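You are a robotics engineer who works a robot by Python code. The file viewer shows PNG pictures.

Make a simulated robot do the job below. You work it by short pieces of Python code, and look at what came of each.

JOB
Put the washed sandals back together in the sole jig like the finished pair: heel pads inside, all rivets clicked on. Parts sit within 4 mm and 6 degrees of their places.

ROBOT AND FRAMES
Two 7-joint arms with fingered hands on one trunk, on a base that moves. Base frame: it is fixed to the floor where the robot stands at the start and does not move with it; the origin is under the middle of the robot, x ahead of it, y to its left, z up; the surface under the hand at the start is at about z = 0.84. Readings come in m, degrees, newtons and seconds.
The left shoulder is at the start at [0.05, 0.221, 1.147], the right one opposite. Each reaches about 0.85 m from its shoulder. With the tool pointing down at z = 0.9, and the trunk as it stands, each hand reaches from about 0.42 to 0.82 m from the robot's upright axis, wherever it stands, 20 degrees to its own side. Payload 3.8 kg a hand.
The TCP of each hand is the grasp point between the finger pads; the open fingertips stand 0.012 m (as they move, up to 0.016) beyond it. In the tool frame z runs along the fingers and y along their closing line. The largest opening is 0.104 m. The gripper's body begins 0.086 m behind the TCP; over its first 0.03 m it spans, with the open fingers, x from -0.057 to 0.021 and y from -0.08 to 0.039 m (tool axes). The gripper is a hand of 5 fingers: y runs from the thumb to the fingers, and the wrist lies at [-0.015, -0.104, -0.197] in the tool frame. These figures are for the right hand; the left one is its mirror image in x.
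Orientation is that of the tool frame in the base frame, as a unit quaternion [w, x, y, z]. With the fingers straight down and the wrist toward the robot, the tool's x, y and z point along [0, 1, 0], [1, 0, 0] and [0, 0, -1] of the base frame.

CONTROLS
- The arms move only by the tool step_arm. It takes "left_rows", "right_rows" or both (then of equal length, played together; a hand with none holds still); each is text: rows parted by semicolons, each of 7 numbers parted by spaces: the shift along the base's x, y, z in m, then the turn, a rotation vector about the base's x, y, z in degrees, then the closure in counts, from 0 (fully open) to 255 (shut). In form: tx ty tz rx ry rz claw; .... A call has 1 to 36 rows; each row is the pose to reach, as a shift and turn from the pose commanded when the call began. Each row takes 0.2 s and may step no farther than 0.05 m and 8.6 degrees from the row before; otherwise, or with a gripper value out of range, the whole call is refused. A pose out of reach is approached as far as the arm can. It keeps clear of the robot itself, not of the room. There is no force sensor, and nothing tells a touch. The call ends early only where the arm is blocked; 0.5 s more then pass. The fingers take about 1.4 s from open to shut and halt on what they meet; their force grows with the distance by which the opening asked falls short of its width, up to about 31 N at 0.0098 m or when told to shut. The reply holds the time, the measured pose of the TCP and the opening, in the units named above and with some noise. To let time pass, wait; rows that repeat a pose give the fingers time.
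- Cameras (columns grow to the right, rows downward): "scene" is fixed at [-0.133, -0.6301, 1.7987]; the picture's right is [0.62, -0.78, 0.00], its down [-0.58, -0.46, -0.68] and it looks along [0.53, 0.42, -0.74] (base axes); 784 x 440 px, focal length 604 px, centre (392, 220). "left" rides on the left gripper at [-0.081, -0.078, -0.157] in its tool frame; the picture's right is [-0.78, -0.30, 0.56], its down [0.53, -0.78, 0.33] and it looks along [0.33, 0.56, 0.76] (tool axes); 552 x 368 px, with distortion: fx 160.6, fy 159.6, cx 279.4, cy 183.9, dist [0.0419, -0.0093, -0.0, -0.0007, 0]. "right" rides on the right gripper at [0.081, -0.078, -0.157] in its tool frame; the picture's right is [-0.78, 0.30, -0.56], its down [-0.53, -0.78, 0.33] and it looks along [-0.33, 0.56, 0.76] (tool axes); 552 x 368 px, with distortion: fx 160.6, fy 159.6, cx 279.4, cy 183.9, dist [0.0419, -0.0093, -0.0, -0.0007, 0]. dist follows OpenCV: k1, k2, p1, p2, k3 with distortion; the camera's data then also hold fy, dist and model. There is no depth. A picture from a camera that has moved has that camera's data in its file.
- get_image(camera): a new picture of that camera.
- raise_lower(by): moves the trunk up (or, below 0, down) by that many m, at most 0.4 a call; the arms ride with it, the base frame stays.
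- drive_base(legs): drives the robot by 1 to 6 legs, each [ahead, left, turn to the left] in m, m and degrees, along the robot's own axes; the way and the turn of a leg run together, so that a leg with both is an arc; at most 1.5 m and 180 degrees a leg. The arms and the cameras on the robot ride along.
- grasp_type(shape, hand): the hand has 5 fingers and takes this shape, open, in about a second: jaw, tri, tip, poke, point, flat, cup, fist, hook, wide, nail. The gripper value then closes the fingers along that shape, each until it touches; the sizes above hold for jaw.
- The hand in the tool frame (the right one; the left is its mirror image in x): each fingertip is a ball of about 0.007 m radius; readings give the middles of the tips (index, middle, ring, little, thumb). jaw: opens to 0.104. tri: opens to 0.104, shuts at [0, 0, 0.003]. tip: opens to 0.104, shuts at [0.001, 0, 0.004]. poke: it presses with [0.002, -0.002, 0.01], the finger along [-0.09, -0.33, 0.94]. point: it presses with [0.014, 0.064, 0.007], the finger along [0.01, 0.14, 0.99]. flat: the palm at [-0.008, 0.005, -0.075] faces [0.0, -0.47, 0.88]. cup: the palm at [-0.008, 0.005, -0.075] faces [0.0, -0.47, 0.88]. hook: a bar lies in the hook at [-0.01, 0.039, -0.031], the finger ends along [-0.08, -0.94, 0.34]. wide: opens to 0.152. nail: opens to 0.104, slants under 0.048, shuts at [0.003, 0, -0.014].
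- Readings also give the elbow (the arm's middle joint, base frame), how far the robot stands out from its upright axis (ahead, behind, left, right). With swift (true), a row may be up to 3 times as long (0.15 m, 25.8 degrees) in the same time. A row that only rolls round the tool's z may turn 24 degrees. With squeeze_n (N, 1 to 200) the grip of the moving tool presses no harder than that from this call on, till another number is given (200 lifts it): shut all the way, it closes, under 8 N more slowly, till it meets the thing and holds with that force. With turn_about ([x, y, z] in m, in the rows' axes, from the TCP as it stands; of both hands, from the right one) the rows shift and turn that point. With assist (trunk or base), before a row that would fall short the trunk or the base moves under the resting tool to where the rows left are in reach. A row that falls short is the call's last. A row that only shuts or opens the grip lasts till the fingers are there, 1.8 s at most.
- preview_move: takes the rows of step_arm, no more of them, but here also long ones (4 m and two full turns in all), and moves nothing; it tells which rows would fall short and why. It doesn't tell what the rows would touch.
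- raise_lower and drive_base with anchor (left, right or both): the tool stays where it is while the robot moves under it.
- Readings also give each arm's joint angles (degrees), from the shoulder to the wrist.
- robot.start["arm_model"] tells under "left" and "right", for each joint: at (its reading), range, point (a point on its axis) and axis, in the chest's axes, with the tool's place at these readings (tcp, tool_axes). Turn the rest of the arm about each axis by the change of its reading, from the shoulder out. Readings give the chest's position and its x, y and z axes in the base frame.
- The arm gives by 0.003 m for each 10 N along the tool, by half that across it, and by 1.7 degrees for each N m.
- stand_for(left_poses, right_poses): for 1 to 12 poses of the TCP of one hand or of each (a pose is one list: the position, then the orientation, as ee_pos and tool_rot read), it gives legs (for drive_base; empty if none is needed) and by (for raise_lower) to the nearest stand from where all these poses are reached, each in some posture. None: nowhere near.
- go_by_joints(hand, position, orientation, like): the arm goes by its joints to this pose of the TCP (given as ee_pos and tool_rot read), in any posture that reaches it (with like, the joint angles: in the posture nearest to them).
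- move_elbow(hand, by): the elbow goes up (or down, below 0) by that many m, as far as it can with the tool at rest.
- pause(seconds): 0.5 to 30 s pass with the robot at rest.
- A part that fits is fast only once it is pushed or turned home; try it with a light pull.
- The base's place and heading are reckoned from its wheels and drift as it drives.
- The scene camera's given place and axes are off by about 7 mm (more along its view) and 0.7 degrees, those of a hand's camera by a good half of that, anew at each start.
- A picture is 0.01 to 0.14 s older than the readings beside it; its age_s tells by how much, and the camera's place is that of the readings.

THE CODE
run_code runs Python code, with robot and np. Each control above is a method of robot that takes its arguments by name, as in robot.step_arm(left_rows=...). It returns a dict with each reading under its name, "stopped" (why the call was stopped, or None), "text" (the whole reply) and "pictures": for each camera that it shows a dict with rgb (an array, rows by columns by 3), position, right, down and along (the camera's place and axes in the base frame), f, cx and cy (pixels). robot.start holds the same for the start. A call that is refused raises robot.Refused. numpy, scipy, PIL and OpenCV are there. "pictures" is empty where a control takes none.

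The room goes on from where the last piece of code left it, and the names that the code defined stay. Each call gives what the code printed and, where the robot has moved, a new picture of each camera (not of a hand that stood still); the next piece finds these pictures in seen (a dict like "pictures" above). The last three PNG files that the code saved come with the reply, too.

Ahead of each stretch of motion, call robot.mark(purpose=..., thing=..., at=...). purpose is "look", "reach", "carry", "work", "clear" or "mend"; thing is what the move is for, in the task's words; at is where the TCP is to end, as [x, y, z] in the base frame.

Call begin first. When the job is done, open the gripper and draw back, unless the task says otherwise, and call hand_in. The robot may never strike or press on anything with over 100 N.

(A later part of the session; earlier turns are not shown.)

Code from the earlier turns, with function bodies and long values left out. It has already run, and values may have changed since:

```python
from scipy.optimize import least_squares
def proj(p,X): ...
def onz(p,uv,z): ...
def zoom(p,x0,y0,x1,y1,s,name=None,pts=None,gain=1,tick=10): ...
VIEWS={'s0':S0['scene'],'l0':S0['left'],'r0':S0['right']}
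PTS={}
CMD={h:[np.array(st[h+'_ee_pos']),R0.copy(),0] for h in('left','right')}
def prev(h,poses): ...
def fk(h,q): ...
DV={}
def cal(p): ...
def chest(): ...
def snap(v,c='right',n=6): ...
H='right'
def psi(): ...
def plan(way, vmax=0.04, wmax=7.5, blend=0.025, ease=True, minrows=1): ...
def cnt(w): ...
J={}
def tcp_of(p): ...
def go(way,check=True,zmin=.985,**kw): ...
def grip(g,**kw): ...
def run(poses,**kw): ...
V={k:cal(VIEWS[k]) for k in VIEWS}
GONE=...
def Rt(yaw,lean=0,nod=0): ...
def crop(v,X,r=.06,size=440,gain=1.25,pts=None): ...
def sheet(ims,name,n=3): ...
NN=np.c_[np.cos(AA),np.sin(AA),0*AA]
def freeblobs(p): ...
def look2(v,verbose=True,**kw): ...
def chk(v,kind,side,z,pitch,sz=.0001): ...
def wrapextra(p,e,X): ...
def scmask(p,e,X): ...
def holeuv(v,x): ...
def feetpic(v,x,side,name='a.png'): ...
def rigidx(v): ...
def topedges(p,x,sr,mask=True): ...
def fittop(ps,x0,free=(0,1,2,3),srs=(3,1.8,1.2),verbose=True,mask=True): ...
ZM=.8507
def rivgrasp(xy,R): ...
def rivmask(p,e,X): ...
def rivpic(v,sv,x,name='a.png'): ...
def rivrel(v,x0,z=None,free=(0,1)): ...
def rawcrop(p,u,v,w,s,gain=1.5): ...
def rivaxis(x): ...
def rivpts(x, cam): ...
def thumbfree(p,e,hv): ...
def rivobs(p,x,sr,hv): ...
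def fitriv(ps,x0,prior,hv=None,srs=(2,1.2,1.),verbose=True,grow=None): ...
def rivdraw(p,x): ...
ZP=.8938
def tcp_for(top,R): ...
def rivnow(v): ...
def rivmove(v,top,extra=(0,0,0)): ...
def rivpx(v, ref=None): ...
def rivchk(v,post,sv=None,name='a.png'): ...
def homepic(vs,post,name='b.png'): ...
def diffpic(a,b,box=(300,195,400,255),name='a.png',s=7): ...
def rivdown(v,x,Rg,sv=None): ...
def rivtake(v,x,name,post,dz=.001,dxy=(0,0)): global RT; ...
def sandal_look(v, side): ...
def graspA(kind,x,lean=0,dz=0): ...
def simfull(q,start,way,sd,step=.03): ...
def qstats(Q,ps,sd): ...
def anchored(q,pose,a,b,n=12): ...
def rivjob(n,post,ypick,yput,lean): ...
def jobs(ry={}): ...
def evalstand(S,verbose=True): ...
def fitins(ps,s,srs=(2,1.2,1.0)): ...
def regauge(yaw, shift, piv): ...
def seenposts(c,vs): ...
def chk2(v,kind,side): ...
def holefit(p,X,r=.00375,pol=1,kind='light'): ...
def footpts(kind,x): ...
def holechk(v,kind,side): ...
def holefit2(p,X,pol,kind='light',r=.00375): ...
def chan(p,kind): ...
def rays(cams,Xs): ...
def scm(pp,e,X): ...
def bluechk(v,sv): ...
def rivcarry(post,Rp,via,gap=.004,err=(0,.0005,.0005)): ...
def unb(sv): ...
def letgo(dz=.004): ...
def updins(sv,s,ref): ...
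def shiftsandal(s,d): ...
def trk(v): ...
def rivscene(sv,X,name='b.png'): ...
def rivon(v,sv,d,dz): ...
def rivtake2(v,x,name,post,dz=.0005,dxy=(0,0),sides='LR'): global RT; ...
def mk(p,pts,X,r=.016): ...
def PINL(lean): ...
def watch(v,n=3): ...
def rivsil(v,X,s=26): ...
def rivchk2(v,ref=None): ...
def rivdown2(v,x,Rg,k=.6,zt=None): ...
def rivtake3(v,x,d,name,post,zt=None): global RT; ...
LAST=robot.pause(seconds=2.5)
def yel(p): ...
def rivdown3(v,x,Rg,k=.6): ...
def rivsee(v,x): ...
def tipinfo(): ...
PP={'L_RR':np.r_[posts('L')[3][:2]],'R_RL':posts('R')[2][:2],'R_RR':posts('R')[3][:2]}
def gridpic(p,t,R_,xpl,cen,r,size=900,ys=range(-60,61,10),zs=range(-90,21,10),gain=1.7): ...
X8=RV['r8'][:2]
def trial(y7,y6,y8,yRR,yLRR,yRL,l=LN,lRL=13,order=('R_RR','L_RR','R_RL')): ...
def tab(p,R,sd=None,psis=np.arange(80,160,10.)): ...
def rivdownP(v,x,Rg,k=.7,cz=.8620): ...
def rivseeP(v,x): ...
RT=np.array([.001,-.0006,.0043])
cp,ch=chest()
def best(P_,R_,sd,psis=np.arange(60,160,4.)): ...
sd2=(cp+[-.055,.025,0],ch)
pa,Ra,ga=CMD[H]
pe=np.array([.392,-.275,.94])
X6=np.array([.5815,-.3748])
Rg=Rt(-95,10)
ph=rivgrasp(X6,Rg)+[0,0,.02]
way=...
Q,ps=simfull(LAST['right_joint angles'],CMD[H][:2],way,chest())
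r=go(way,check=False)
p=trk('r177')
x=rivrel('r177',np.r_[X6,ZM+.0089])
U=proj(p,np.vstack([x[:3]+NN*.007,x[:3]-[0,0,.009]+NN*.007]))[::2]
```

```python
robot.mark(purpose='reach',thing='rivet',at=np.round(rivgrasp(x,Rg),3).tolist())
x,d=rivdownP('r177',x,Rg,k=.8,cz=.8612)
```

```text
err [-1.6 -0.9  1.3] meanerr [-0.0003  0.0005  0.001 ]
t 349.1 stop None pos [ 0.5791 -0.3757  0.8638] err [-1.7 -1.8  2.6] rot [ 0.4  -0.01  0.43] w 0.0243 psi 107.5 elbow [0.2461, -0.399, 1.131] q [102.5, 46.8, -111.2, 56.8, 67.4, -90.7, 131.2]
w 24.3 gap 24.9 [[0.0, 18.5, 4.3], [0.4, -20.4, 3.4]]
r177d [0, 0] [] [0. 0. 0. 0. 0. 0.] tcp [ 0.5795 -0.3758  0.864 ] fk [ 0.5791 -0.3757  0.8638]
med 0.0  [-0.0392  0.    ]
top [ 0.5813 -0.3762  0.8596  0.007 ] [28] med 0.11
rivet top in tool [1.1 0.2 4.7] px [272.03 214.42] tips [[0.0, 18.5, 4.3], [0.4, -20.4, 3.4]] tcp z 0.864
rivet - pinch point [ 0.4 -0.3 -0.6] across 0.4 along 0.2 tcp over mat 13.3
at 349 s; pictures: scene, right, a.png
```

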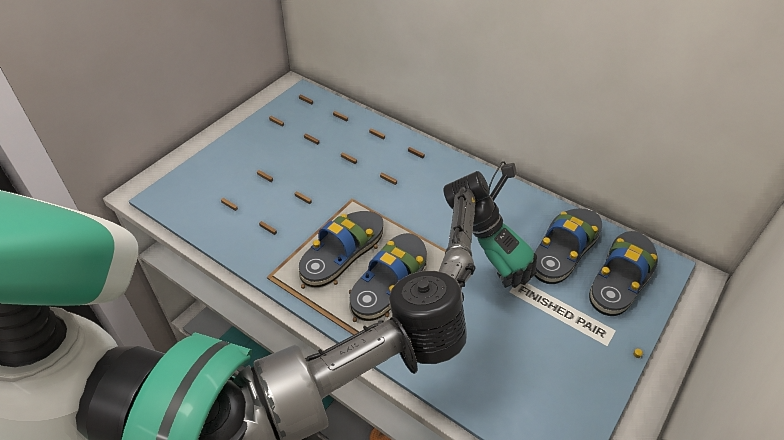

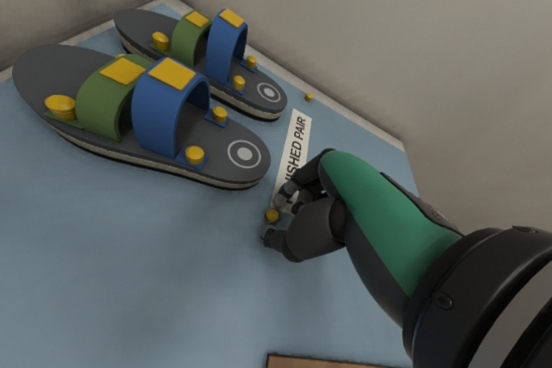

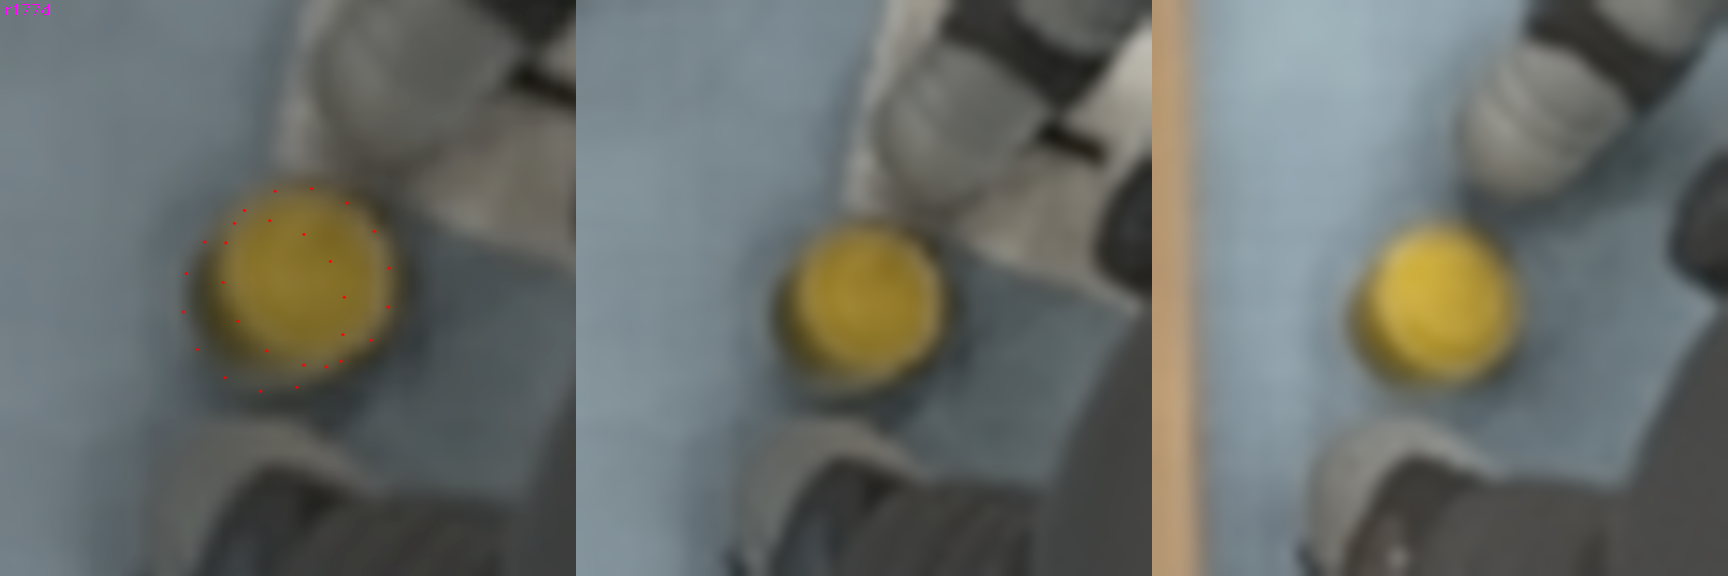

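```python
def takeP(v,x,dxy,dz,post):
    global RT
    pa,Ra,ga=CMD[H]
    r=run([(pa+[dxy[0],dxy[1],-dz],Ra,cnt(.021))],squeeze_n=10); tipinfo()
    r=grip(255,squeeze_n=5); tipinfo()
    snap(v,n=8); p=trk(v); x=rivrel(v,x); t,Rr=tcp_of(p); RT=(x[:3]-t)@Rr
    robot.mark(purpose='carry',thing='rivet',at=[*np.round(post[:2],3),.9])
    pa,Ra,_=CMD[H]; run([(pa+[0,0,.004],Ra,255),(pa+[0,0,.009],Ra,255)]); tipinfo()
    snap(v+'u',n=8); p=trk(v+'u'); t,Rr=tcp_of(p); X=t+Rr@RT; x1=rivrel(v+'u',X,X[2])
    print(rivpx(v),rivpx(v+'u'))
    sheet([rawcrop(V[k],272,214,20,12,1.4) for k in [v,v+'u','r167u','r115u']],'a.png',4); return x
x=takeP('r178',x,(.0002,0),.0009,PP['L_RR']); GONE.add('r6')
```

```text
t 350.0 stop None pos [ 0.5802 -0.3745  0.8616] err [-0.8 -0.6  1.3] rot [0.4  0.1  0.43] w 0.0204 psi 107.5 elbow [0.2454, -0.3994, 1.1303] q [102.3, 46.5, -111.1, 56.4, 67.4, -90.6, 131.1]
w 20.4 gap 11.8 [[1.3, 12.5, 2.4], [1.3, -13.2, 0.6]]
t 350.7 stop None pos [ 0.5802 -0.3747  0.862 ] err [-0.8 -0.8  1.7] rot [0.29 0.11 0.42] w 0.018 psi 107.5 elbow [0.2454, -0.3994, 1.1303] q [102.3, 46.5, -111.1, 56.4, 67.4, -90.6, 131.1]
w 18.0 gap 11.9 [[1.3, 12.5, 2.4], [1.0, -13.4, 2.4]]
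r178 [0, 0] [] [0. 0. 0. 0. 0. 0.] tcp [ 0.5801 -0.3734  0.8619] fk [ 0.5802 -0.3747  0.862 ]
med 0.0  [-0.0392  0.    ]
top [ 0.5823 -0.373   0.8596  0.007 ] [20] med 0.13
rivet top in tool [ 1.7 -0.6  2.6] px [272.32 214.44] tips [[1.3, 12.5, 2.4], [1.0, -13.4, 2.4]] tcp z 0.8619
t 351.6 stop None pos [ 0.5789 -0.3736  0.8714] err [-2.1  0.3  2.1] rot [0.29 0.11 0.42] w 0.0146 psi 106.9 elbow [0.2445, -0.3969, 1.1322] q [103.1, 46.9, -110.8, 57.0, 67.2, -91.6, 130.9]
w 14.6 gap 13.1 [[1.3, 12.5, 2.4], [-0.1, -14.5, 4.3]]
r178u [0, 0] [] [0. 0. 0. 0. 0. 0.] tcp [ 0.5782 -0.3737  0.8714] fk [ 0.5789 -0.3736  0.8714]
med 0.0  [-0.0392  0.    ]
top [ 0.5808 -0.3726  0.8692  0.007 ] [22] med 0.15
rivet top in tool [ 2.1 -1.4  2.7] px [271.77 214.91] tips [[1.3, 12.5, 2.4], [-0.1, -14.5, 4.3]] tcp z 0.8714
[272.02 213.52  83.35] [271.41 214.17  87.09]
at 352 s; pictures: scene, right, a.png
```

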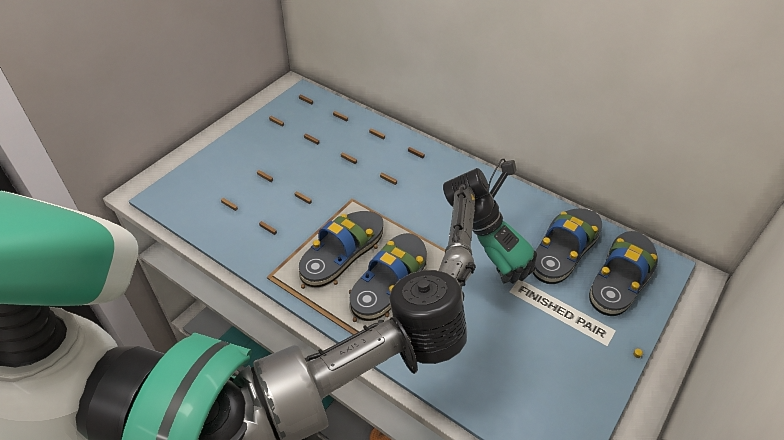

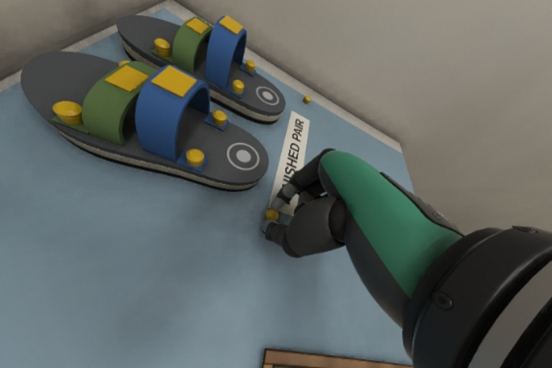

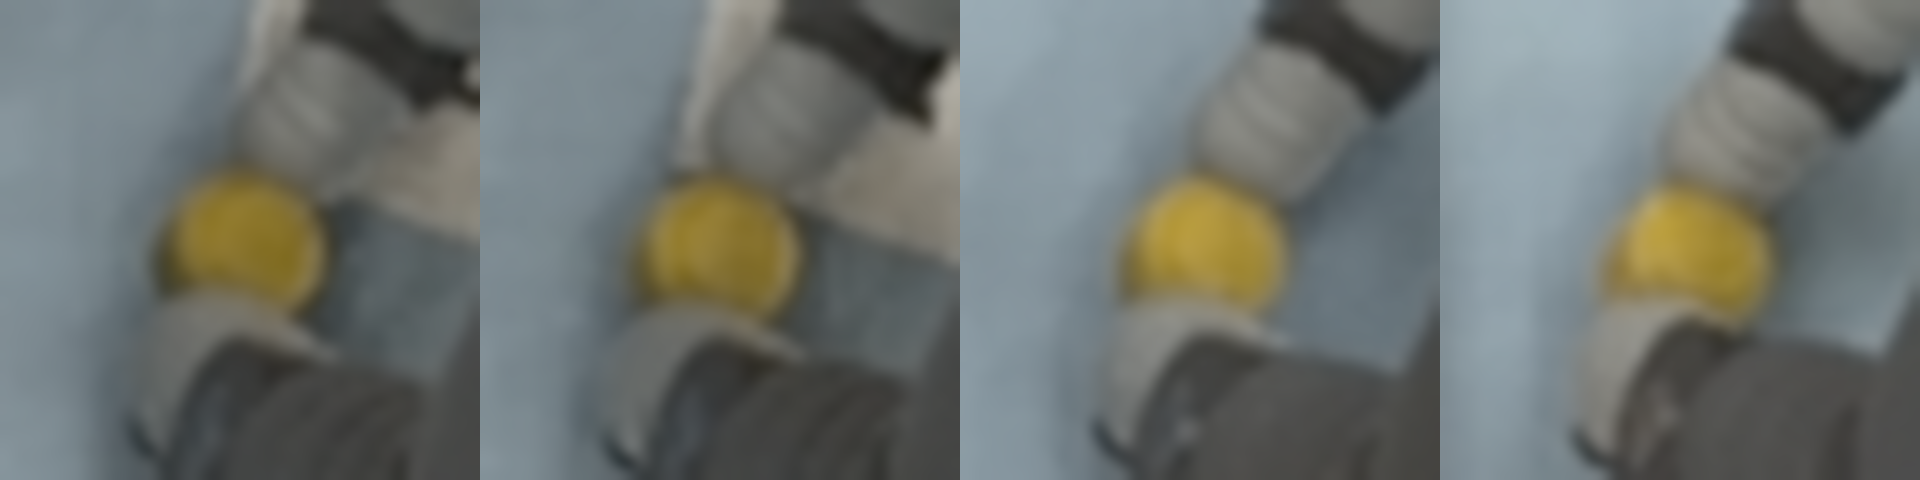

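```python
post=PP['L_RR']=np.array([.3763,-.1019]); RT=np.array([.0011,-.0007,.0042])
Rp=Rt(-71,10); pa,Ra,_=CMD[H]
pw=tcp_for([*post,ZP+.009+.0045],Rp)-np.array([-.0015,.001,.0012])
robot.mark(purpose='carry',thing='rivet',at=np.round(pw,3).tolist())
way=[(np.array([.55,-.36,.888]),Rt(-92,10),255,.024),(np.array([.42,-.305,.91]),Rt(-78,10),255,.032),(np.array([.371,-.262,.915]),Rt(-73,10),255,.03),(np.array([.364,-.19,.915]),Rp,255,.032),(np.array([.370,-.122,.913]),Rp,255,.028),(pw,Rp,255,.012)]
Q,ps=simfull(LAST['right_joint angles'],(pa,Ra),way,chest()); print(qstats(Q,ps,chest())); ps=plan(way); print(len(ps)); print(np.array([p[0] for p in ps]).round(3)); print(prev(H,ps+[(pw-[0,0,.016],Rp,0)]))
```

```text
{'m': np.float64(4.123508611524301), 'j': np.int64(6), 'ez': np.float64(1.1368360113853353), 'ew': np.float64(0.2294913659636984), 'ww': np.float64(0.44949409663572687), 'dmax': np.float64(0.5612507822714199), 'dmin': np.float64(0.3496010079512017), 'q': array([ 109.,   35., -105.,  105.,   74., -111.,  161.])}
16
[[ 0.572 -0.37   0.875]
 [ 0.552 -0.361  0.885]
 [ 0.526 -0.35   0.892]
 [ 0.498 -0.338  0.897]
 [ 0.47  -0.326  0.902]
 [ 0.442 -0.314  0.906]
 [ 0.416 -0.3    0.91 ]
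 [ 0.393 -0.281  0.913]
 [ 0.375 -0.26   0.915]
 [ 0.368 -0.231  0.915]
 [ 0.365 -0.201  0.915]
 [ 0.366 -0.172  0.914]
 [ 0.368 -0.145  0.914]
 [ 0.371 -0.123  0.913]
 [ 0.374 -0.11   0.911]
 [ 0.376 -0.104  0.91 ]]
every row is in reach
right fingertips at the last pose, as now bent (base frame): [[0.38, -0.115, 0.893], [0.356, -0.108, 0.948], [0.339, -0.111, 0.952], [0.327, -0.114, 0.955], [0.371, -0.091, 0.892]]
at 352 s; pictures: scene
```

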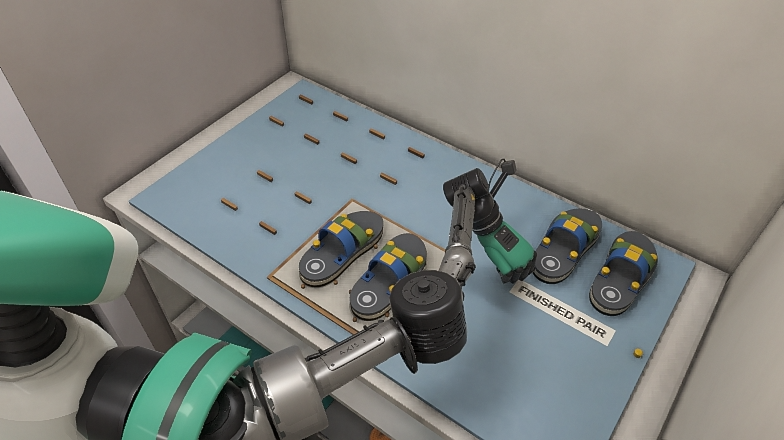

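```python
r=go(way,check=False); tipinfo()
X=rivchk2('r179','r168'); snap('s121','scene'); V['s121']=cal(VIEWS['s121']); print((DV['r179']*1e3).round(1))
```

```text
t 355.3 stop None pos [ 0.3739 -0.1044  0.9115] err [-2.4 -0.2  1.5] rot [ 0.07  0.01 -0.05] w 0.0 psi 105.9 elbow [0.2553, -0.3369, 1.181] q [112.7, 34.8, -109.9, 105.1, 76.8, -107.5, 162.1]
w 0.0 gap -2.4 [[2.2, 2.9, 5.0], [-1.4, -8.0, 3.7]]
r179 rigid top - post [-0.1  0.5 11.4] px [nan nan  0.] w 0.0 tips [[2.2, 2.9, 5.0], [-1.4, -8.0, 3.7]] tcp [ 0.3747 -0.1027  0.9109]
[-1.   2.7 -0.7  7.2  1.4  6.4]
at 358 s; pictures: scene, right, a.png
```

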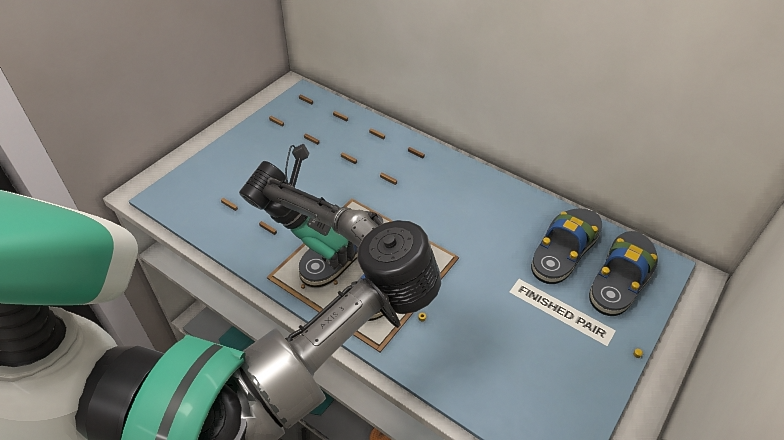

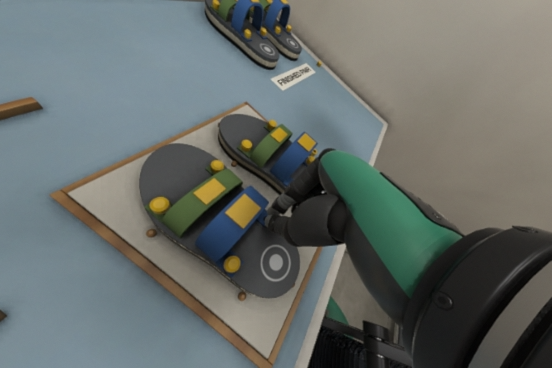

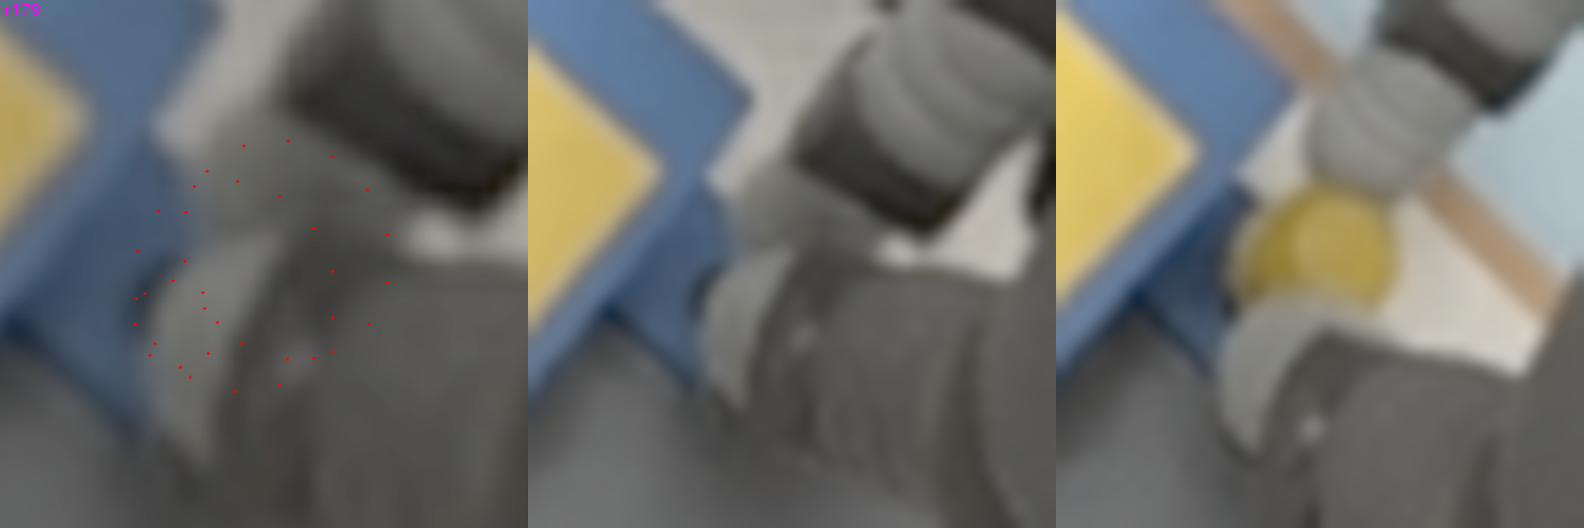

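```python
snap('s122','scene',n=16); V['s122']=cal(VIEWS['s122']); p=unb('s122')
sheet([zoom(p,407,302,437,332,24,None,gain=1.2,tick=5),zoom(p,623,337,653,367,24,None,gain=1.2,tick=5)],'a.png',2)
XD=onz(p,np.array([422.3,316.3]),ZM+.009); print(XD)
```

```text
[ 0.38895488 -0.29503218  0.8597    ]
at 361 s; pictures: a.png
```

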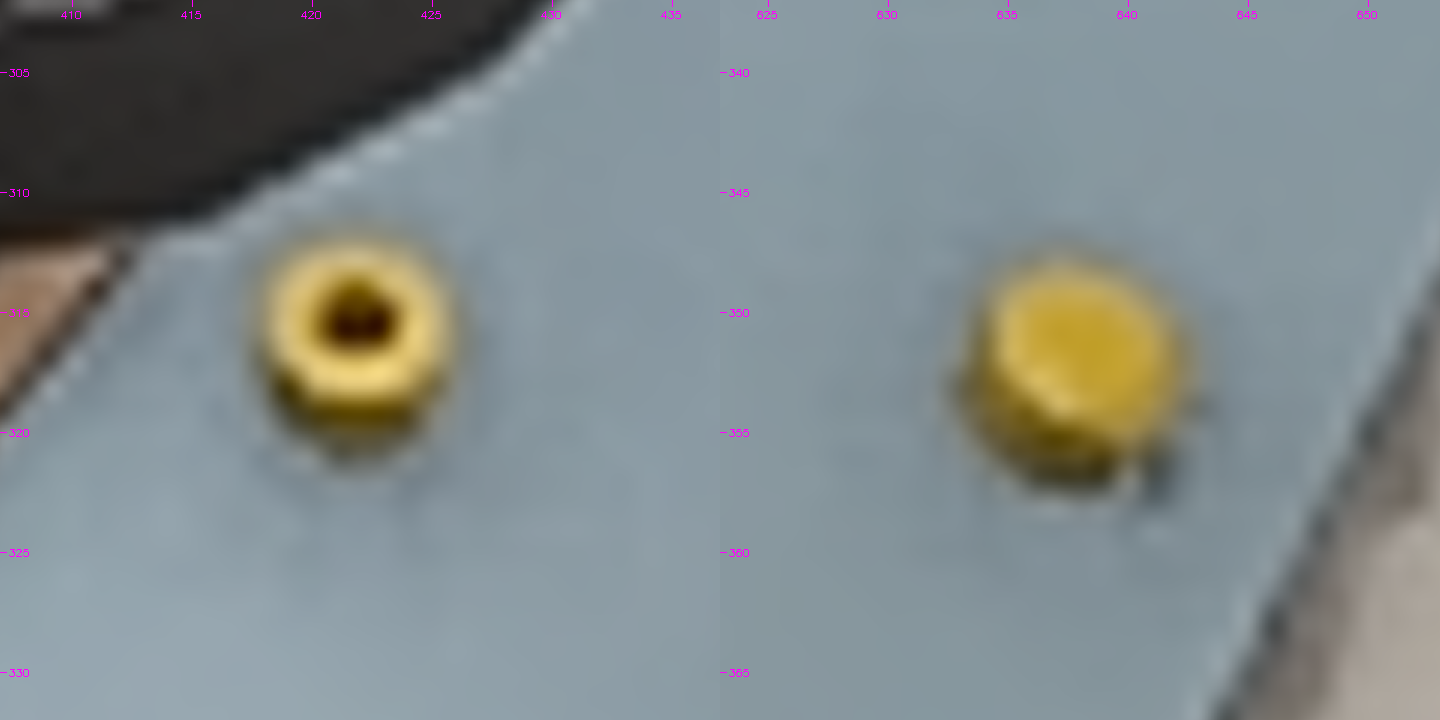

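```python
ims=[]
for k in ['s63','s101','s120','s111']:
    p=V[k]; u=proj(p,p['tcp']+p['rot']@np.array([-.035,.015,-.04])); u=np.round(u).astype(int)
    ims.append(zoom(p,u[0]-25,u[1]-25,u[0]+25,u[1]+25,16,None,gain=1.8,tick=5))
sheet(ims,'a.png',2)
print(J, {k:np.round(v,3) for k,v in PTS.items()})
```

```text
{'R': array([ 3.79167293e-01, -1.97871490e-01,  8.58992939e-01,  4.73140447e-02,
        0.00000000e+00,  0.00000000e+00,  0.00000000e+00,  2.36180526e-05]), 'L': array([ 3.73280579e-01, -7.33970001e-02,  8.59024598e-01,  4.73140447e-02,
        0.00000000e+00,  0.00000000e+00,  0.00000000e+00,  2.80926247e-05])} {'ML_FL': array([0.723, 0.135, 0.87 ]), 'ML_FR': array([0.726, 0.068, 0.87 ]), 'ML_RL': array([0.638, 0.128, 0.87 ]), 'ML_RR': array([0.64 , 0.069, 0.87 ]), 'IR_FL': array([0.728, 0.029, 0.868]), 'IR_FR': array([ 0.731, -0.038,  0.868]), 'IR_RL': array([0.643, 0.02 , 0.868]), 'IR_RR': array([ 0.645, -0.039,  0.868]), 'IR_C': array([ 0.605, -0.011,  0.869]), 'MR_FL': array([0.453, 0.122, 0.87 ]), 'MR_FR': array([0.456, 0.056, 0.87 ]), 'MR_RL': array([0.367, 0.113, 0.87 ]), 'MR_RR': array([0.37 , 0.055, 0.87 ]), 'IL_FR': array([0.716, 0.302, 0.868]), 'IL_FL': array([0.714, 0.364, 0.873]), 'IL_RR': array([0.631, 0.303, 0.868]), 'IL_C': array([0.59 , 0.33 , 0.869]), 'pL_T': array([ 0.522, -0.081,  0.861]), 'pL_FL': array([ 0.453, -0.019,  0.862]), 'pL_FR': array([ 0.462, -0.121,  0.862]), 'pL_RL': array([ 0.34 , -0.032,  0.862]), 'pL_RR': array([ 0.344, -0.118,  0.862]), 'pL_H': array([ 0.298, -0.076,  0.861]), 'pR_T': array([ 0.526, -0.176,  0.862]), 'pR_FL': array([ 0.463, -0.142,  0.862]), 'pR_FR': array([ 0.463, -0.245,  0.861]), 'pR_RL': array([ 0.346, -0.156,  0.862]), 'pR_RR': array([ 0.35 , -0.242,  0.862]), 'pR_H': array([ 0.304, -0.202,  0.862]),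 'r1': array([0.539, 0.148, 0.856]), 'r2': array([ 0.772, -0.131,  0.856]), 'r3': array([ 0.63 , -0.108,  0.856]), 'r4': array([ 0.626, -0.143,  0.856]), 'r5': array([ 0.573, -0.233,  0.856]), 'r6': array([ 0.581, -0.374,  0.856]), 'r7': array([ 0.529, -0.358,  0.856]), 'r8': array([ 0.564, -0.636,  0.861]), 'pad1': array([ 0.781, -0.172,  0.856]), 'pad2': array([ 0.515, -0.403,  0.856]), 'IL_RL': array([0.63 , 0.356, 0.873])}
at 361 s; pictures: a.png
```

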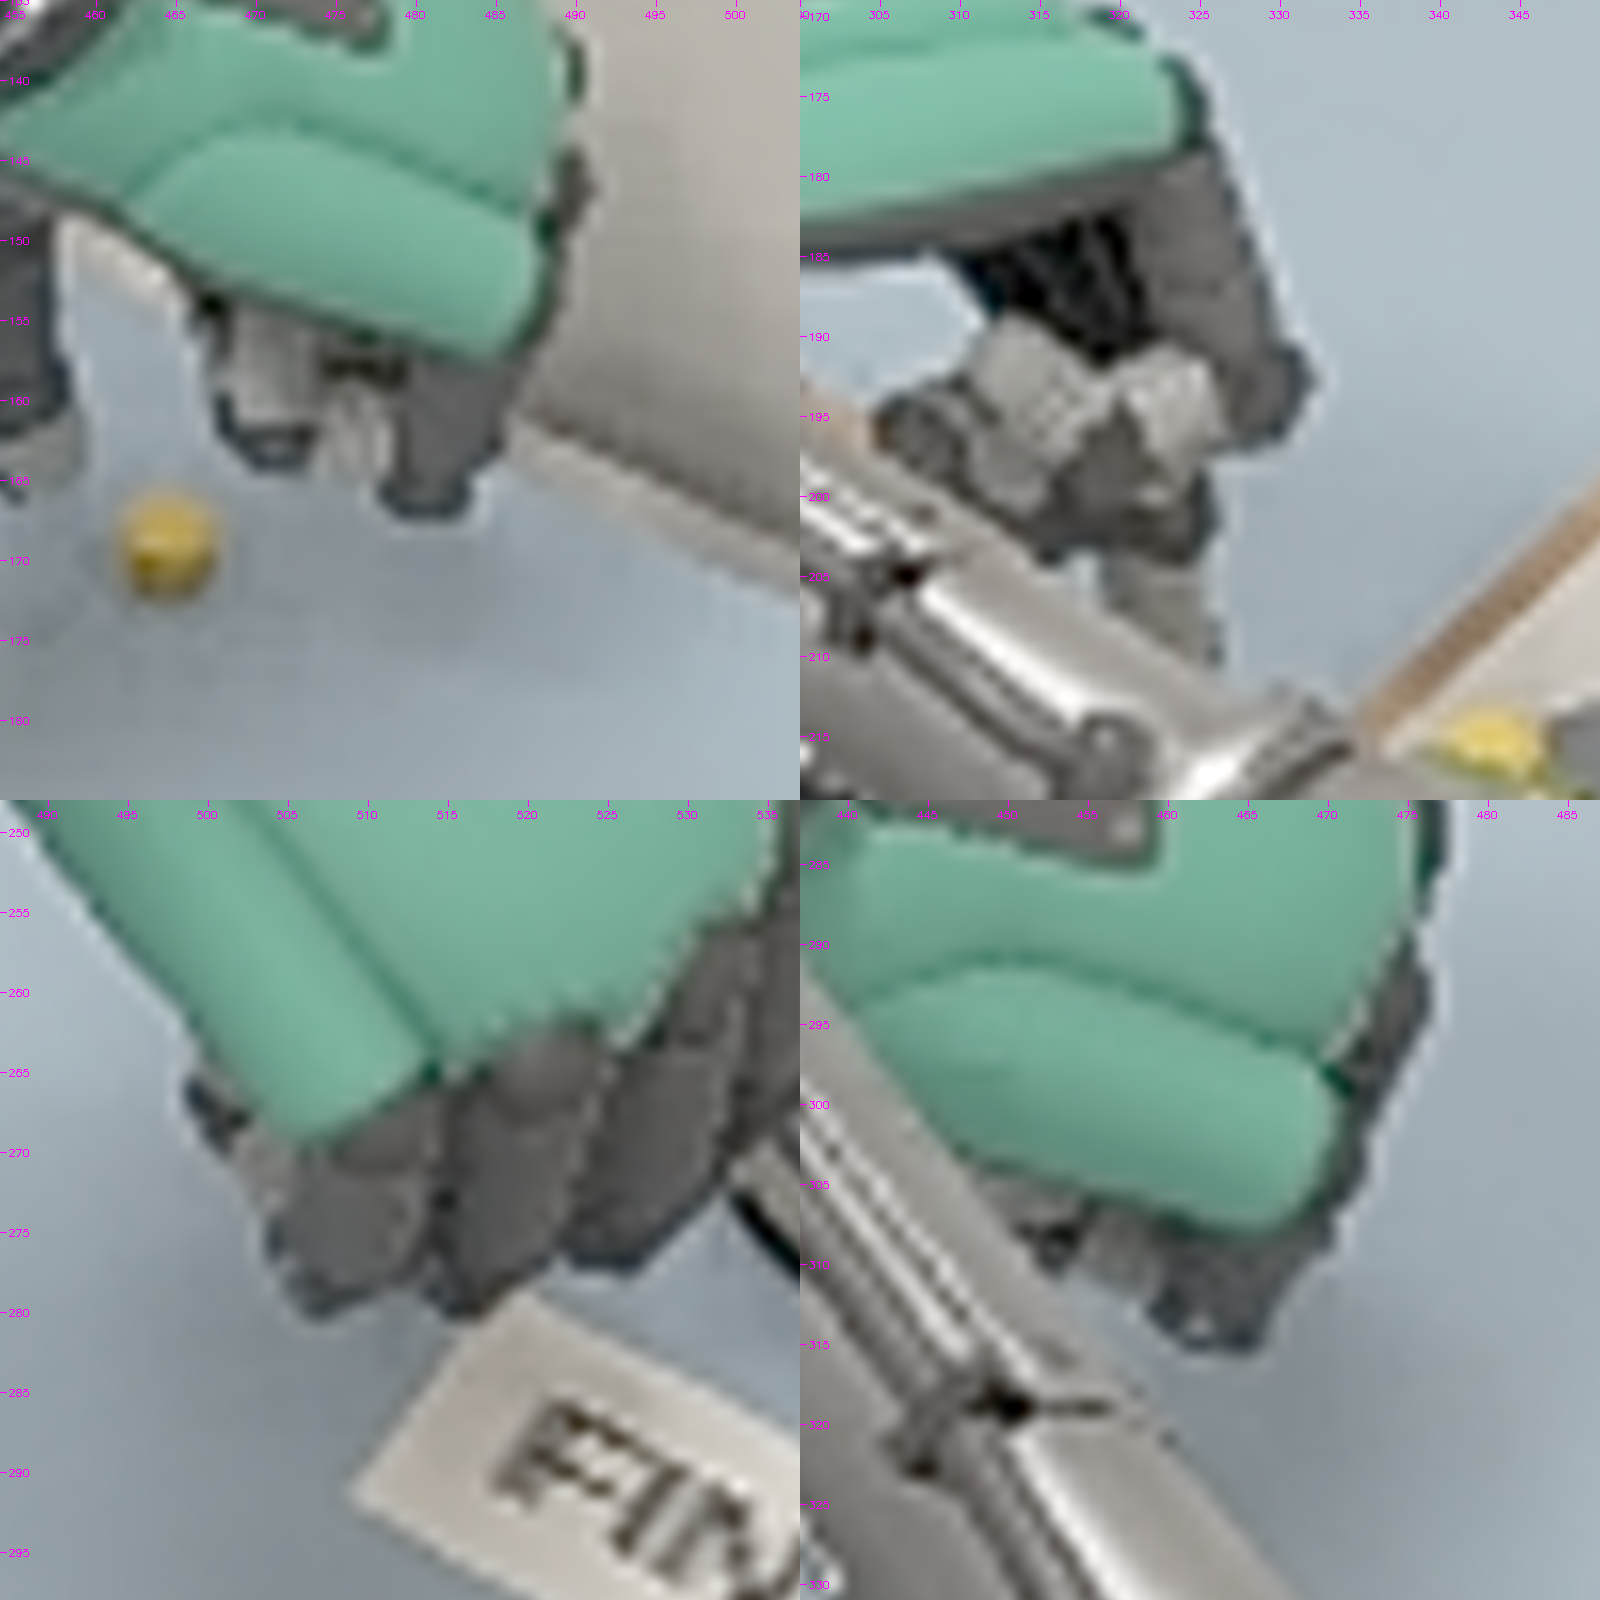

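```python
ob={'s63':(480.5,164.3),'s101':(328.3,193.5),'s120':(507.5,276.5),'s111':(462.5,312)}
f=lambda z:np.concatenate([proj(unb(k),VIEWS[k]['tcp']+VIEWS[k]['rot']@z)-u for k,u in ob.items()])
s=least_squares(f,[-.045,.02,-.035]); print((s.x*1e3).round(1),s.fun.round(1))
ob2={'s63':(484,156),'s101':(323,178),'s120':(507,268),'s111':(466,306)}
f=lambda z:np.concatenate([proj(unb(k),VIEWS[k]['tcp']+VIEWS[k]['rot']@z)-u for k,u in ob2.items()])
s=least_squares(f,[-.045,.02,-.035]); print('shell corner',(s.x*1e3).round(1),s.fun.round(1))
p=unb('s110')
sheet([zoom(unb('s119'),330,240,500,410,6,None,gain=1.3)],'a.png',1)
print(onz(unb('s119'),np.array([[459.,257],[380,351],[268,278]]),.859).round(3)); print('mat front edge',onz(unb('s119'),np.array([[130.,202],[300,325],[400,388]]),ZM).round(3))
```

```text
[-48.   14.3 -42.1] [-0.1 -0.3  0.6  0.1 -0.  -0.2 -0.1  0. ]
shell corner [-53.4  14.8 -79. ] [ 0.3 -0.8  0.2  0.2 -0.1  0.3 -0.4  0.1]
[[ 0.548 -0.268  0.859]
 [ 0.284 -0.28   0.859]
 [ 0.271 -0.01   0.859]]
mat front edge [[ 0.228  0.378  0.851]
 [ 0.237 -0.128  0.851]
 [ 0.255 -0.348  0.851]]
at 361 s; pictures: a.png
```

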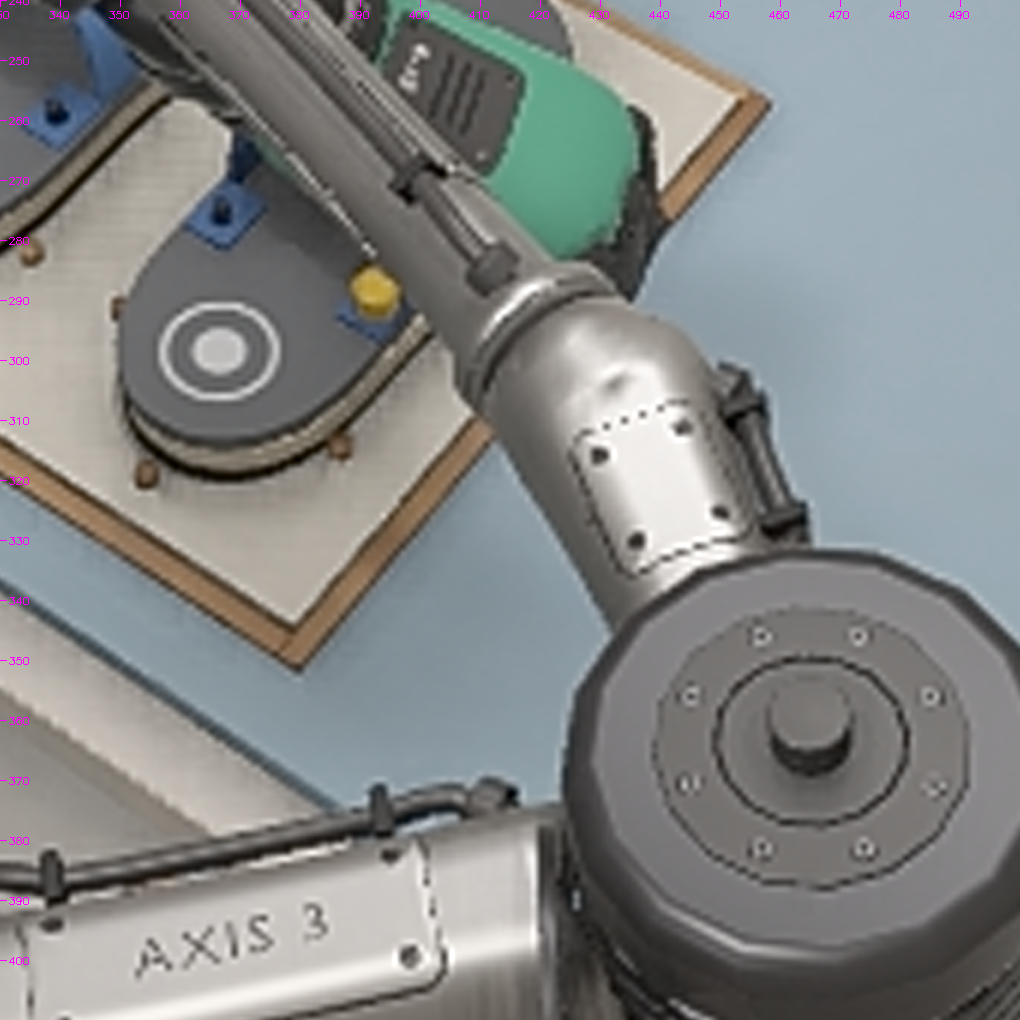

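```python
sd=chest(); pa,Ra,_=CMD[H]; q0=LAST['right_joint angles']
def simseq(ways,verbose=True):
    q=q0; cur=(pa,Ra); out=[]
    for nm,way in ways:
        Q,ps=simfull(q,cur,way,sd); st=qstats(Q,ps,sd); q=Q[-1]; cur=way[-1]; E=sd[0]+sd[1]@fk(H,q)[2][3]; j6=Q[:,5].max(); out.append(st)
        if verbose: print(f"  {nm:6s} m {st['m']:.0f}(j{st['j']}) ez {st['ez']:.2f} ew {st['ew']:.2f} ww {st['ww']:.2f} d {st['dmin']:.2f}-{st['dmax']:.2f} j6max {j6:.0f} q {st['q']} E {E.round(2)}")
    return out
for y0,y1,F_ in ((0,0,(.46,-.46)),(0,30,(.46,-.44)),(10,50,(.48,-.42)),(-10,-20,(.46,-.48))):
    print(y0,y1,F_); F_=np.r_[F_,.866]
    simseq([('pick',[(np.array([.365,-.15,.93]),Rt(-65,10)),(np.array([.365,-.29,.93]),Rt(-30,25)),(np.r_[XD[:2],.864],Rt(y0,38))]),('turn1',[(F_,Rt(y1,-48))]),('back',[(F_,Rt(y1,38))]),('turn2',[(F_,Rt(y1,-40))]),('final',[(F_,Rt(-50,10))])])
```

```text
0 0 (0.46, -0.46)
  pick   m 2(j4) ez 1.08 ew 0.14 ww 0.29 d 0.26-0.41 j6max -26 q [ 116.  110. -125.  120.   84.  -26.   42.] E [ 0.01 -0.58  1.09]
  turn1  m 23(j4) ez 1.09 ew 0.14 ww 0.29 d 0.36-0.41 j6max -29 q [ 108.   82. -120.  110.   26.  -83.   48.] E [ 0.14 -0.54  1.13]
  back   m 18(j3) ez 1.09 ew 0.15 ww 0.12 d 0.40-0.50 j6max -40 q [ 126.  105. -129.   84.  129.  -41.   -9.] E [ 0.04 -0.58  1.09]
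  turn2  m 22(j3) ez 1.09 ew 0.15 ww 0.13 d 0.40-0.49 j6max -39 q [ 105.   86. -113.  111.   30.  -77.   47.] E [ 0.12 -0.55  1.12]
  final  m 34(j4) ez 1.12 ew 0.16 ww 0.31 d 0.40-0.41 j6max -70 q [ 108.   96. -110.  109.   47.  -70.   98.] E [ 0.07 -0.57  1.12]
0 30 (0.46, -0.44)
  pick   m 2(j4) ez 1.08 ew 0.14 ww 0.29 d 0.26-0.41 j6max -26 q [ 116.  110. -125.  120.   84.  -26.   42.] E [ 0.01 -0.58  1.09]
  turn1  m 23(j4) ez 1.09 ew 0.14 ww 0.29 d 0.36-0.36 j6max -28 q [ 108.   98. -120.  120.   15.  -55.   28.] E [ 0.06 -0.57  1.11]
  back   m 3(j5) ez 1.11 ew 0.15 ww 0.11 d 0.36-0.57 j6max -44 q [ 107.   82. -124.   57.  161.  -67.  -47.] E [ 0.13 -0.54  1.12]
  turn2  m 9(j5) ez 1.11 ew 0.15 ww 0.11 d 0.37-0.56 j6max -44 q [ 110.  100. -118.  118.   27.  -51.   22.] E [ 0.05 -0.58  1.11]
  final  m 26(j4) ez 1.11 ew 0.15 ww 0.33 d 0.37-0.40 j6max -52 q [ 118.   94. -120.  110.   46.  -73.  101.] E [ 0.08 -0.57  1.12]
10 50 (0.48, -0.42)
  pick   m 2(j4) ez 1.08 ew 0.14 ww 0.27 d 0.26-0.41 j6max -31 q [ 121.  108. -128.  114.  106.  -31.   15.] E [ 0.02 -0.58  1.09]
  turn1  m 21(j3) ez 1.09 ew 0.15 ww 0.27 d 0.38-0.39 j6max -32 q [ 114.  103. -124.  116.   24.  -33.    6.] E [ 0.04 -0.58  1.1 ]
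  back   m -7(j5) ez 1.08 ew 0.15 ww 0.13 d 0.38-0.63 j6max -32 q [  87.   53. -116.   12.  171.  -98.  -63.] E [ 0.22 -0.43  1.08]
  turn2  m -4(j5) ez 1.09 ew 0.15 ww 0.13 d 0.39-0.62 j6max -34 q [ 124.  104. -129.  113.   44.  -34.  -10.] E [ 0.04 -0.58  1.09]
  final  m 6(j3) ez 1.09 ew 0.15 ww 0.29 d 0.39-0.42 j6max -36 q [ 137.   87. -141.  107.   49.  -72.  104.] E [ 0.11 -0.55  1.13]
-10 -20 (0.46, -0.48)
  pick   m 2(j4) ez 1.08 ew 0.14 ww 0.31 d 0.26-0.41 j6max -28 q [ 117.  112. -127.  126.   57.  -28.   72.] E [-0.   -0.58  1.09]
  turn1  m 18(j4) ez 1.09 ew 0.14 ww 0.31 d 0.34-0.46 j6max -32 q [ 110.   72. -124.   97.   38.  -93.   58.] E [ 0.17 -0.51  1.14]
  back   m 23(j3) ez 1.07 ew 0.14 ww 0.15 d 0.42-0.46 j6max -31 q [ 124.  114. -124.   97.   97.  -31.   29.] E [-0.01 -0.58  1.07]
  turn2  m 25(j3) ez 1.08 ew 0.14 ww 0.16 d 0.42-0.45 j6max -32 q [ 108.   78. -117.  100.   38.  -89.   58.] E [ 0.15 -0.53  1.13]
  final  m 27(j6) ez 1.12 ew 0.15 ww 0.29 d 0.41-0.44 j6max -69 q [ 111.   98. -113.  108.   47.  -69.   95.] E [ 0.06 -0.57  1.12]
at 361 s; pictures: none, as the robot has not moved
```

```python
MID=np.array([.0006,0,.0033])
def pinch_top(R,h=.0012,a=.0003):
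    dn=R.T@np.array([0,0,-1.]); ac=np.cross([0,1,0],dn); ac/=np.linalg.norm(ac); return MID+h*dn+a*ac
XD=np.array([.389,-.2945]); Rg=Rt(-10,38,-1.5); print(pinch_top(Rg),pinch_top(Rt(0,10)))
ph=np.r_[XD,ZM+.0089]-Rg@pinch_top(Rg)+[.001,-.0005,.019]
pa,Ra,_=CMD[H]
way=[(pa+[-.003,-.004,.045],Rt(-67,10),cnt(.025),.03),(np.array([.395,-.23,.962]),Rt(-35,14),cnt(.025),.04),(ph+[.002,0,.02],Rt(-13,33,-1),cnt(.025),.035),(ph,Rg,cnt(.025),.014)]
Q,ps=simfull(LAST['right_joint angles'],(pa,Ra),way,chest()); print(qstats(Q,ps,chest())); ps=plan(way); print(len(ps)); print(np.array([p[0] for p in ps]).round(3)); print(prev(H,ps))
```

```text
[ 9.78626219e-05 -3.14123380e-05  4.42998731e-03] [0.00068706 0.         0.00453386]
{'m': np.float64(5.861223279862543), 'j': np.int64(6), 'ez': np.float64(1.0832938587687386), 'ew': np.float64(0.1446260806484403), 'ww': np.float64(0.30977585300553034), 'dmax': np.float64(0.4222209683730999), 'dmin': np.float64(0.2931538946161466), 'q': array([ 118.,  114., -124.,  128.,   59.,  -30.,   69.])}
13
[[ 0.375 -0.105  0.924]
 [ 0.375 -0.112  0.947]
 [ 0.377 -0.131  0.956]
 [ 0.382 -0.157  0.958]
 [ 0.387 -0.184  0.959]
 [ 0.391 -0.21   0.961]
 [ 0.394 -0.233  0.957]
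 [ 0.394 -0.25   0.944]
 [ 0.393 -0.266  0.93 ]
 [ 0.392 -0.282  0.916]
 [ 0.391 -0.295  0.902]
 [ 0.39  -0.298  0.888]
 [ 0.389 -0.298  0.882]]
every row is in reach
right fingertips at the last pose, as now bent (base frame): [[0.393, -0.295, 0.882], [0.377, -0.334, 0.918], [0.371, -0.352, 0.913], [0.368, -0.364, 0.911], [0.382, -0.296, 0.88]]
at 361 s; pictures: scene
```

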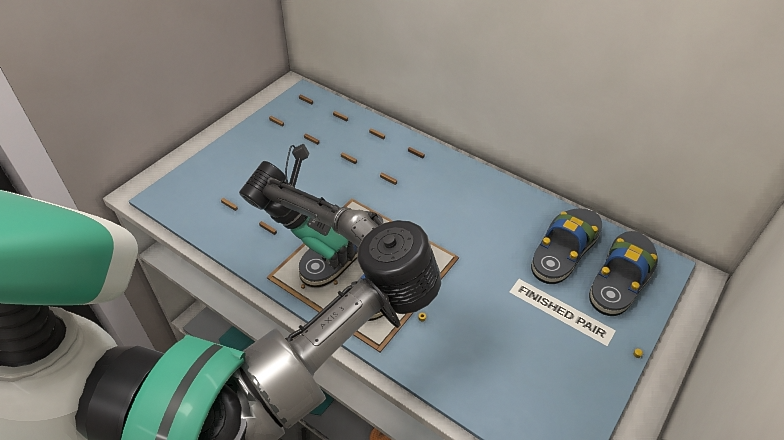

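```python
robot.mark(purpose='mend',thing='dropped rivet',at=np.round(ph-[0,0,.019],3).tolist())
r=go(way,check=False,squeeze_n=5); tipinfo()
snap('r180',n=10); p=trk('r180'); snap('s123','scene'); V['s123']=cal(VIEWS['s123'])
x=fittop([p],np.r_[XD,ZM+.0089,.0066],free=(0,1,3),mask=rivmask)
U=proj(p,np.vstack([x[:3]+NN*x[3],x[:3]-[0,0,.009]+NN*.007]))[::2]
sheet([crop(p,x[:3]-[0,0,.004],r=.03,size=672,gain=1.4,pts=U),crop(V['s123'],x[:3],r=.07,size=672,gain=1.4)],'a.png',2)
```

```text
t 364.8 stop None pos [ 0.3889 -0.2954  0.8838] err [-0.6  2.4  1.8] rot [0.07 0.23 0.22] w 0.0203 psi 85.7 elbow [-0.0173, -0.5809, 1.0673] q [122.1, 116.3, -125.6, 128.4, 61.0, -33.2, 66.4]
w 20.3 gap 26.6 [[0.5, 19.3, 3.7], [0.3, -21.3, 2.9]]
r180 [130, 139] ['pL_H', 'pR_FR', 'pR_RR', 'pR_H'] [-1.6  0.5 -3.   0.9 11.  -1. ] tcp [ 0.3866 -0.2957  0.8859] fk [ 0.3889 -0.2954  0.8838]
med 0.173  [-0.0392  0.    ]
top [ 0.39   -0.2936  0.8596  0.007 ] [24] med 0.04
at 365 s; pictures: scene, right, a.png
```

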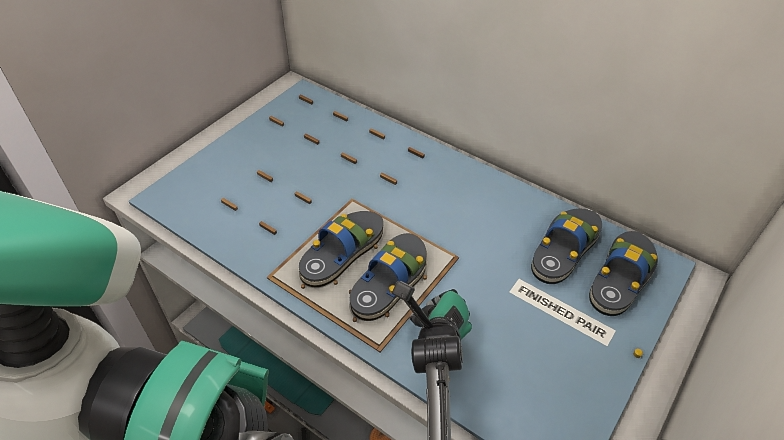

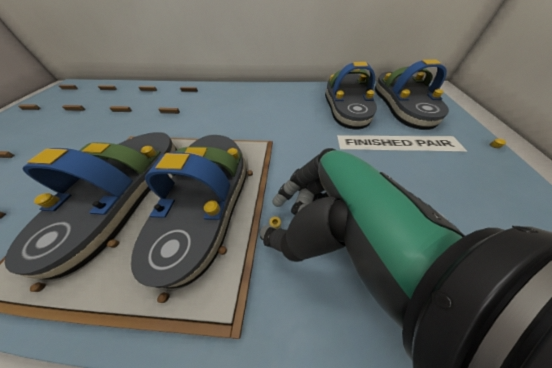

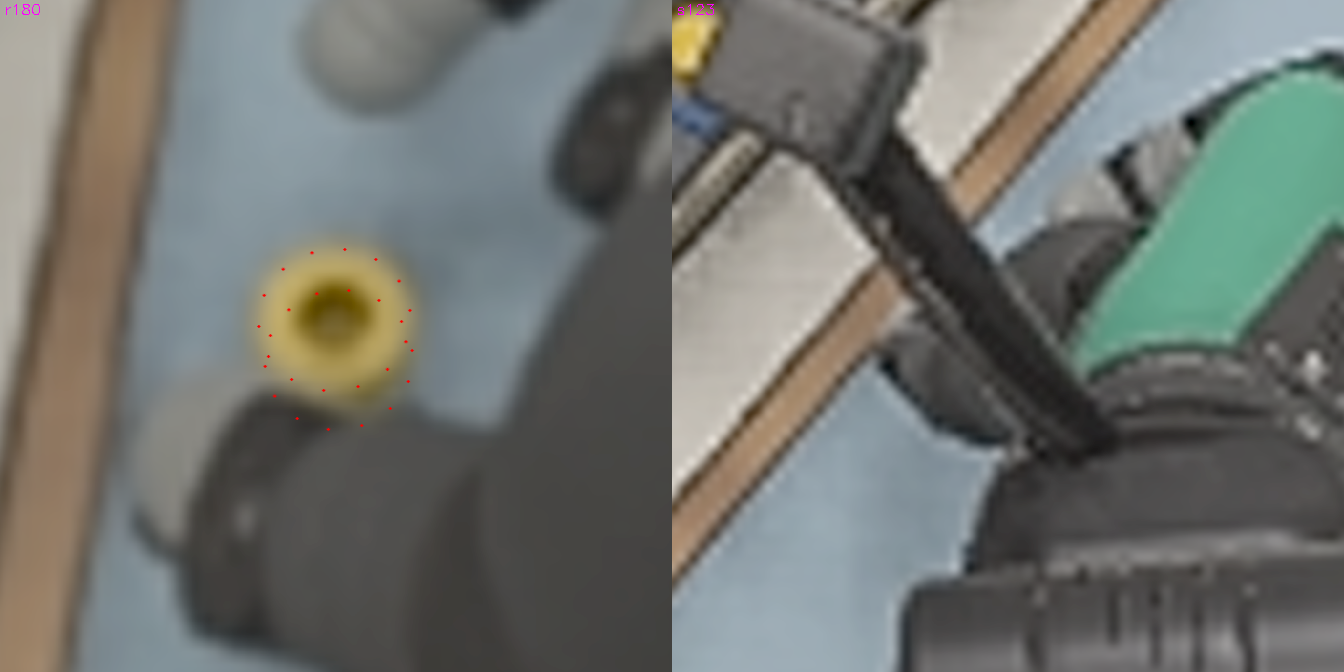

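```python
def seeG(v,x,zt=None,ref=None):
    snap(v,n=10); p=trk(v); x=rivrel(v,x,zt); t,Rr=tcp_of(p); d=x[:3]-t-Rr@pinch_top(Rr); side=Rr[:,0]*[1,1,0]; side/=np.linalg.norm(side)
    print('rivet - pinch point',(d*1e3).round(1),'across',round(d@side*1e3,1),'along',round(d@Rr[:,1]*1e3,1),'tcp over mat',round((t[2]-ZM)*1e3,1))
    U=proj(p,np.vstack([x[:3]+NN*.007,x[:3]-[0,0,.009]+NN*.007]))[::2]
    sheet([crop(p,x[:3]-[0,0,.004],r=.022,size=576,gain=1.4,pts=U),rawcrop(p,272,214,24,12,1.3)]+([rawcrop(V[ref],272,214,24,12,1.3)] if ref else []),'a.png',3 if ref else 2); return x,d
pg=x[:3]-Rg@pinch_top(Rg); e=tcp_of(p)[0]-CMD[H][0]; print(pg,e)
c=pg-e*[.8,.8,.8]; c[2]+=.0014; ga=CMD[H][2]; print(c)
r=go([(c+[0,0,.007],Rg,ga,.012),(c,Rg,ga,.005)],check=False); tipinfo()
x,d=seeG('r181',x)
```

```text
[ 0.38948919 -0.29637391  0.86303027] [-0.0028291   0.00205462  0.00385723]
[ 0.39175247 -0.29801761  0.86134449]
t 366.1 stop None pos [ 0.3901 -0.2981  0.8639] err [-1.7 -0.1  2.6] rot [0.32 0.16 0.12] w 0.0209 psi 91.4 elbow [-0.0089, -0.5847, 1.0868] q [115.9, 112.9, -125.9, 125.9, 56.4, -26.6, 71.5]
w 20.9 gap 25.3 [[0.5, 19.3, 3.7], [1.2, -20.0, 3.6]]
r181 [95, 138] ['pR_FR', 'pR_RR', 'pR_H'] [-3.3  0.3 -3.1  1.7 13.3 -2.4] tcp [ 0.3878 -0.2975  0.8664] fk [ 0.3901 -0.2981  0.8639]
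med 0.131  [-0.0392  0.    ]
top [ 0.3902 -0.2936  0.8596  0.007 ] [28] med 0.09
rivet top in tool [-0.7  1.4  8. ] px [272.08 214.78] tips [[0.5, 19.3, 3.7], [1.2, -20.0, 3.6]] tcp z 0.8664
rivet - pinch point [ 1.8  1.2 -3.3] across 1.5 along 1.5 tcp over mat 15.7
at 366 s; pictures: scene, right, a.png
```

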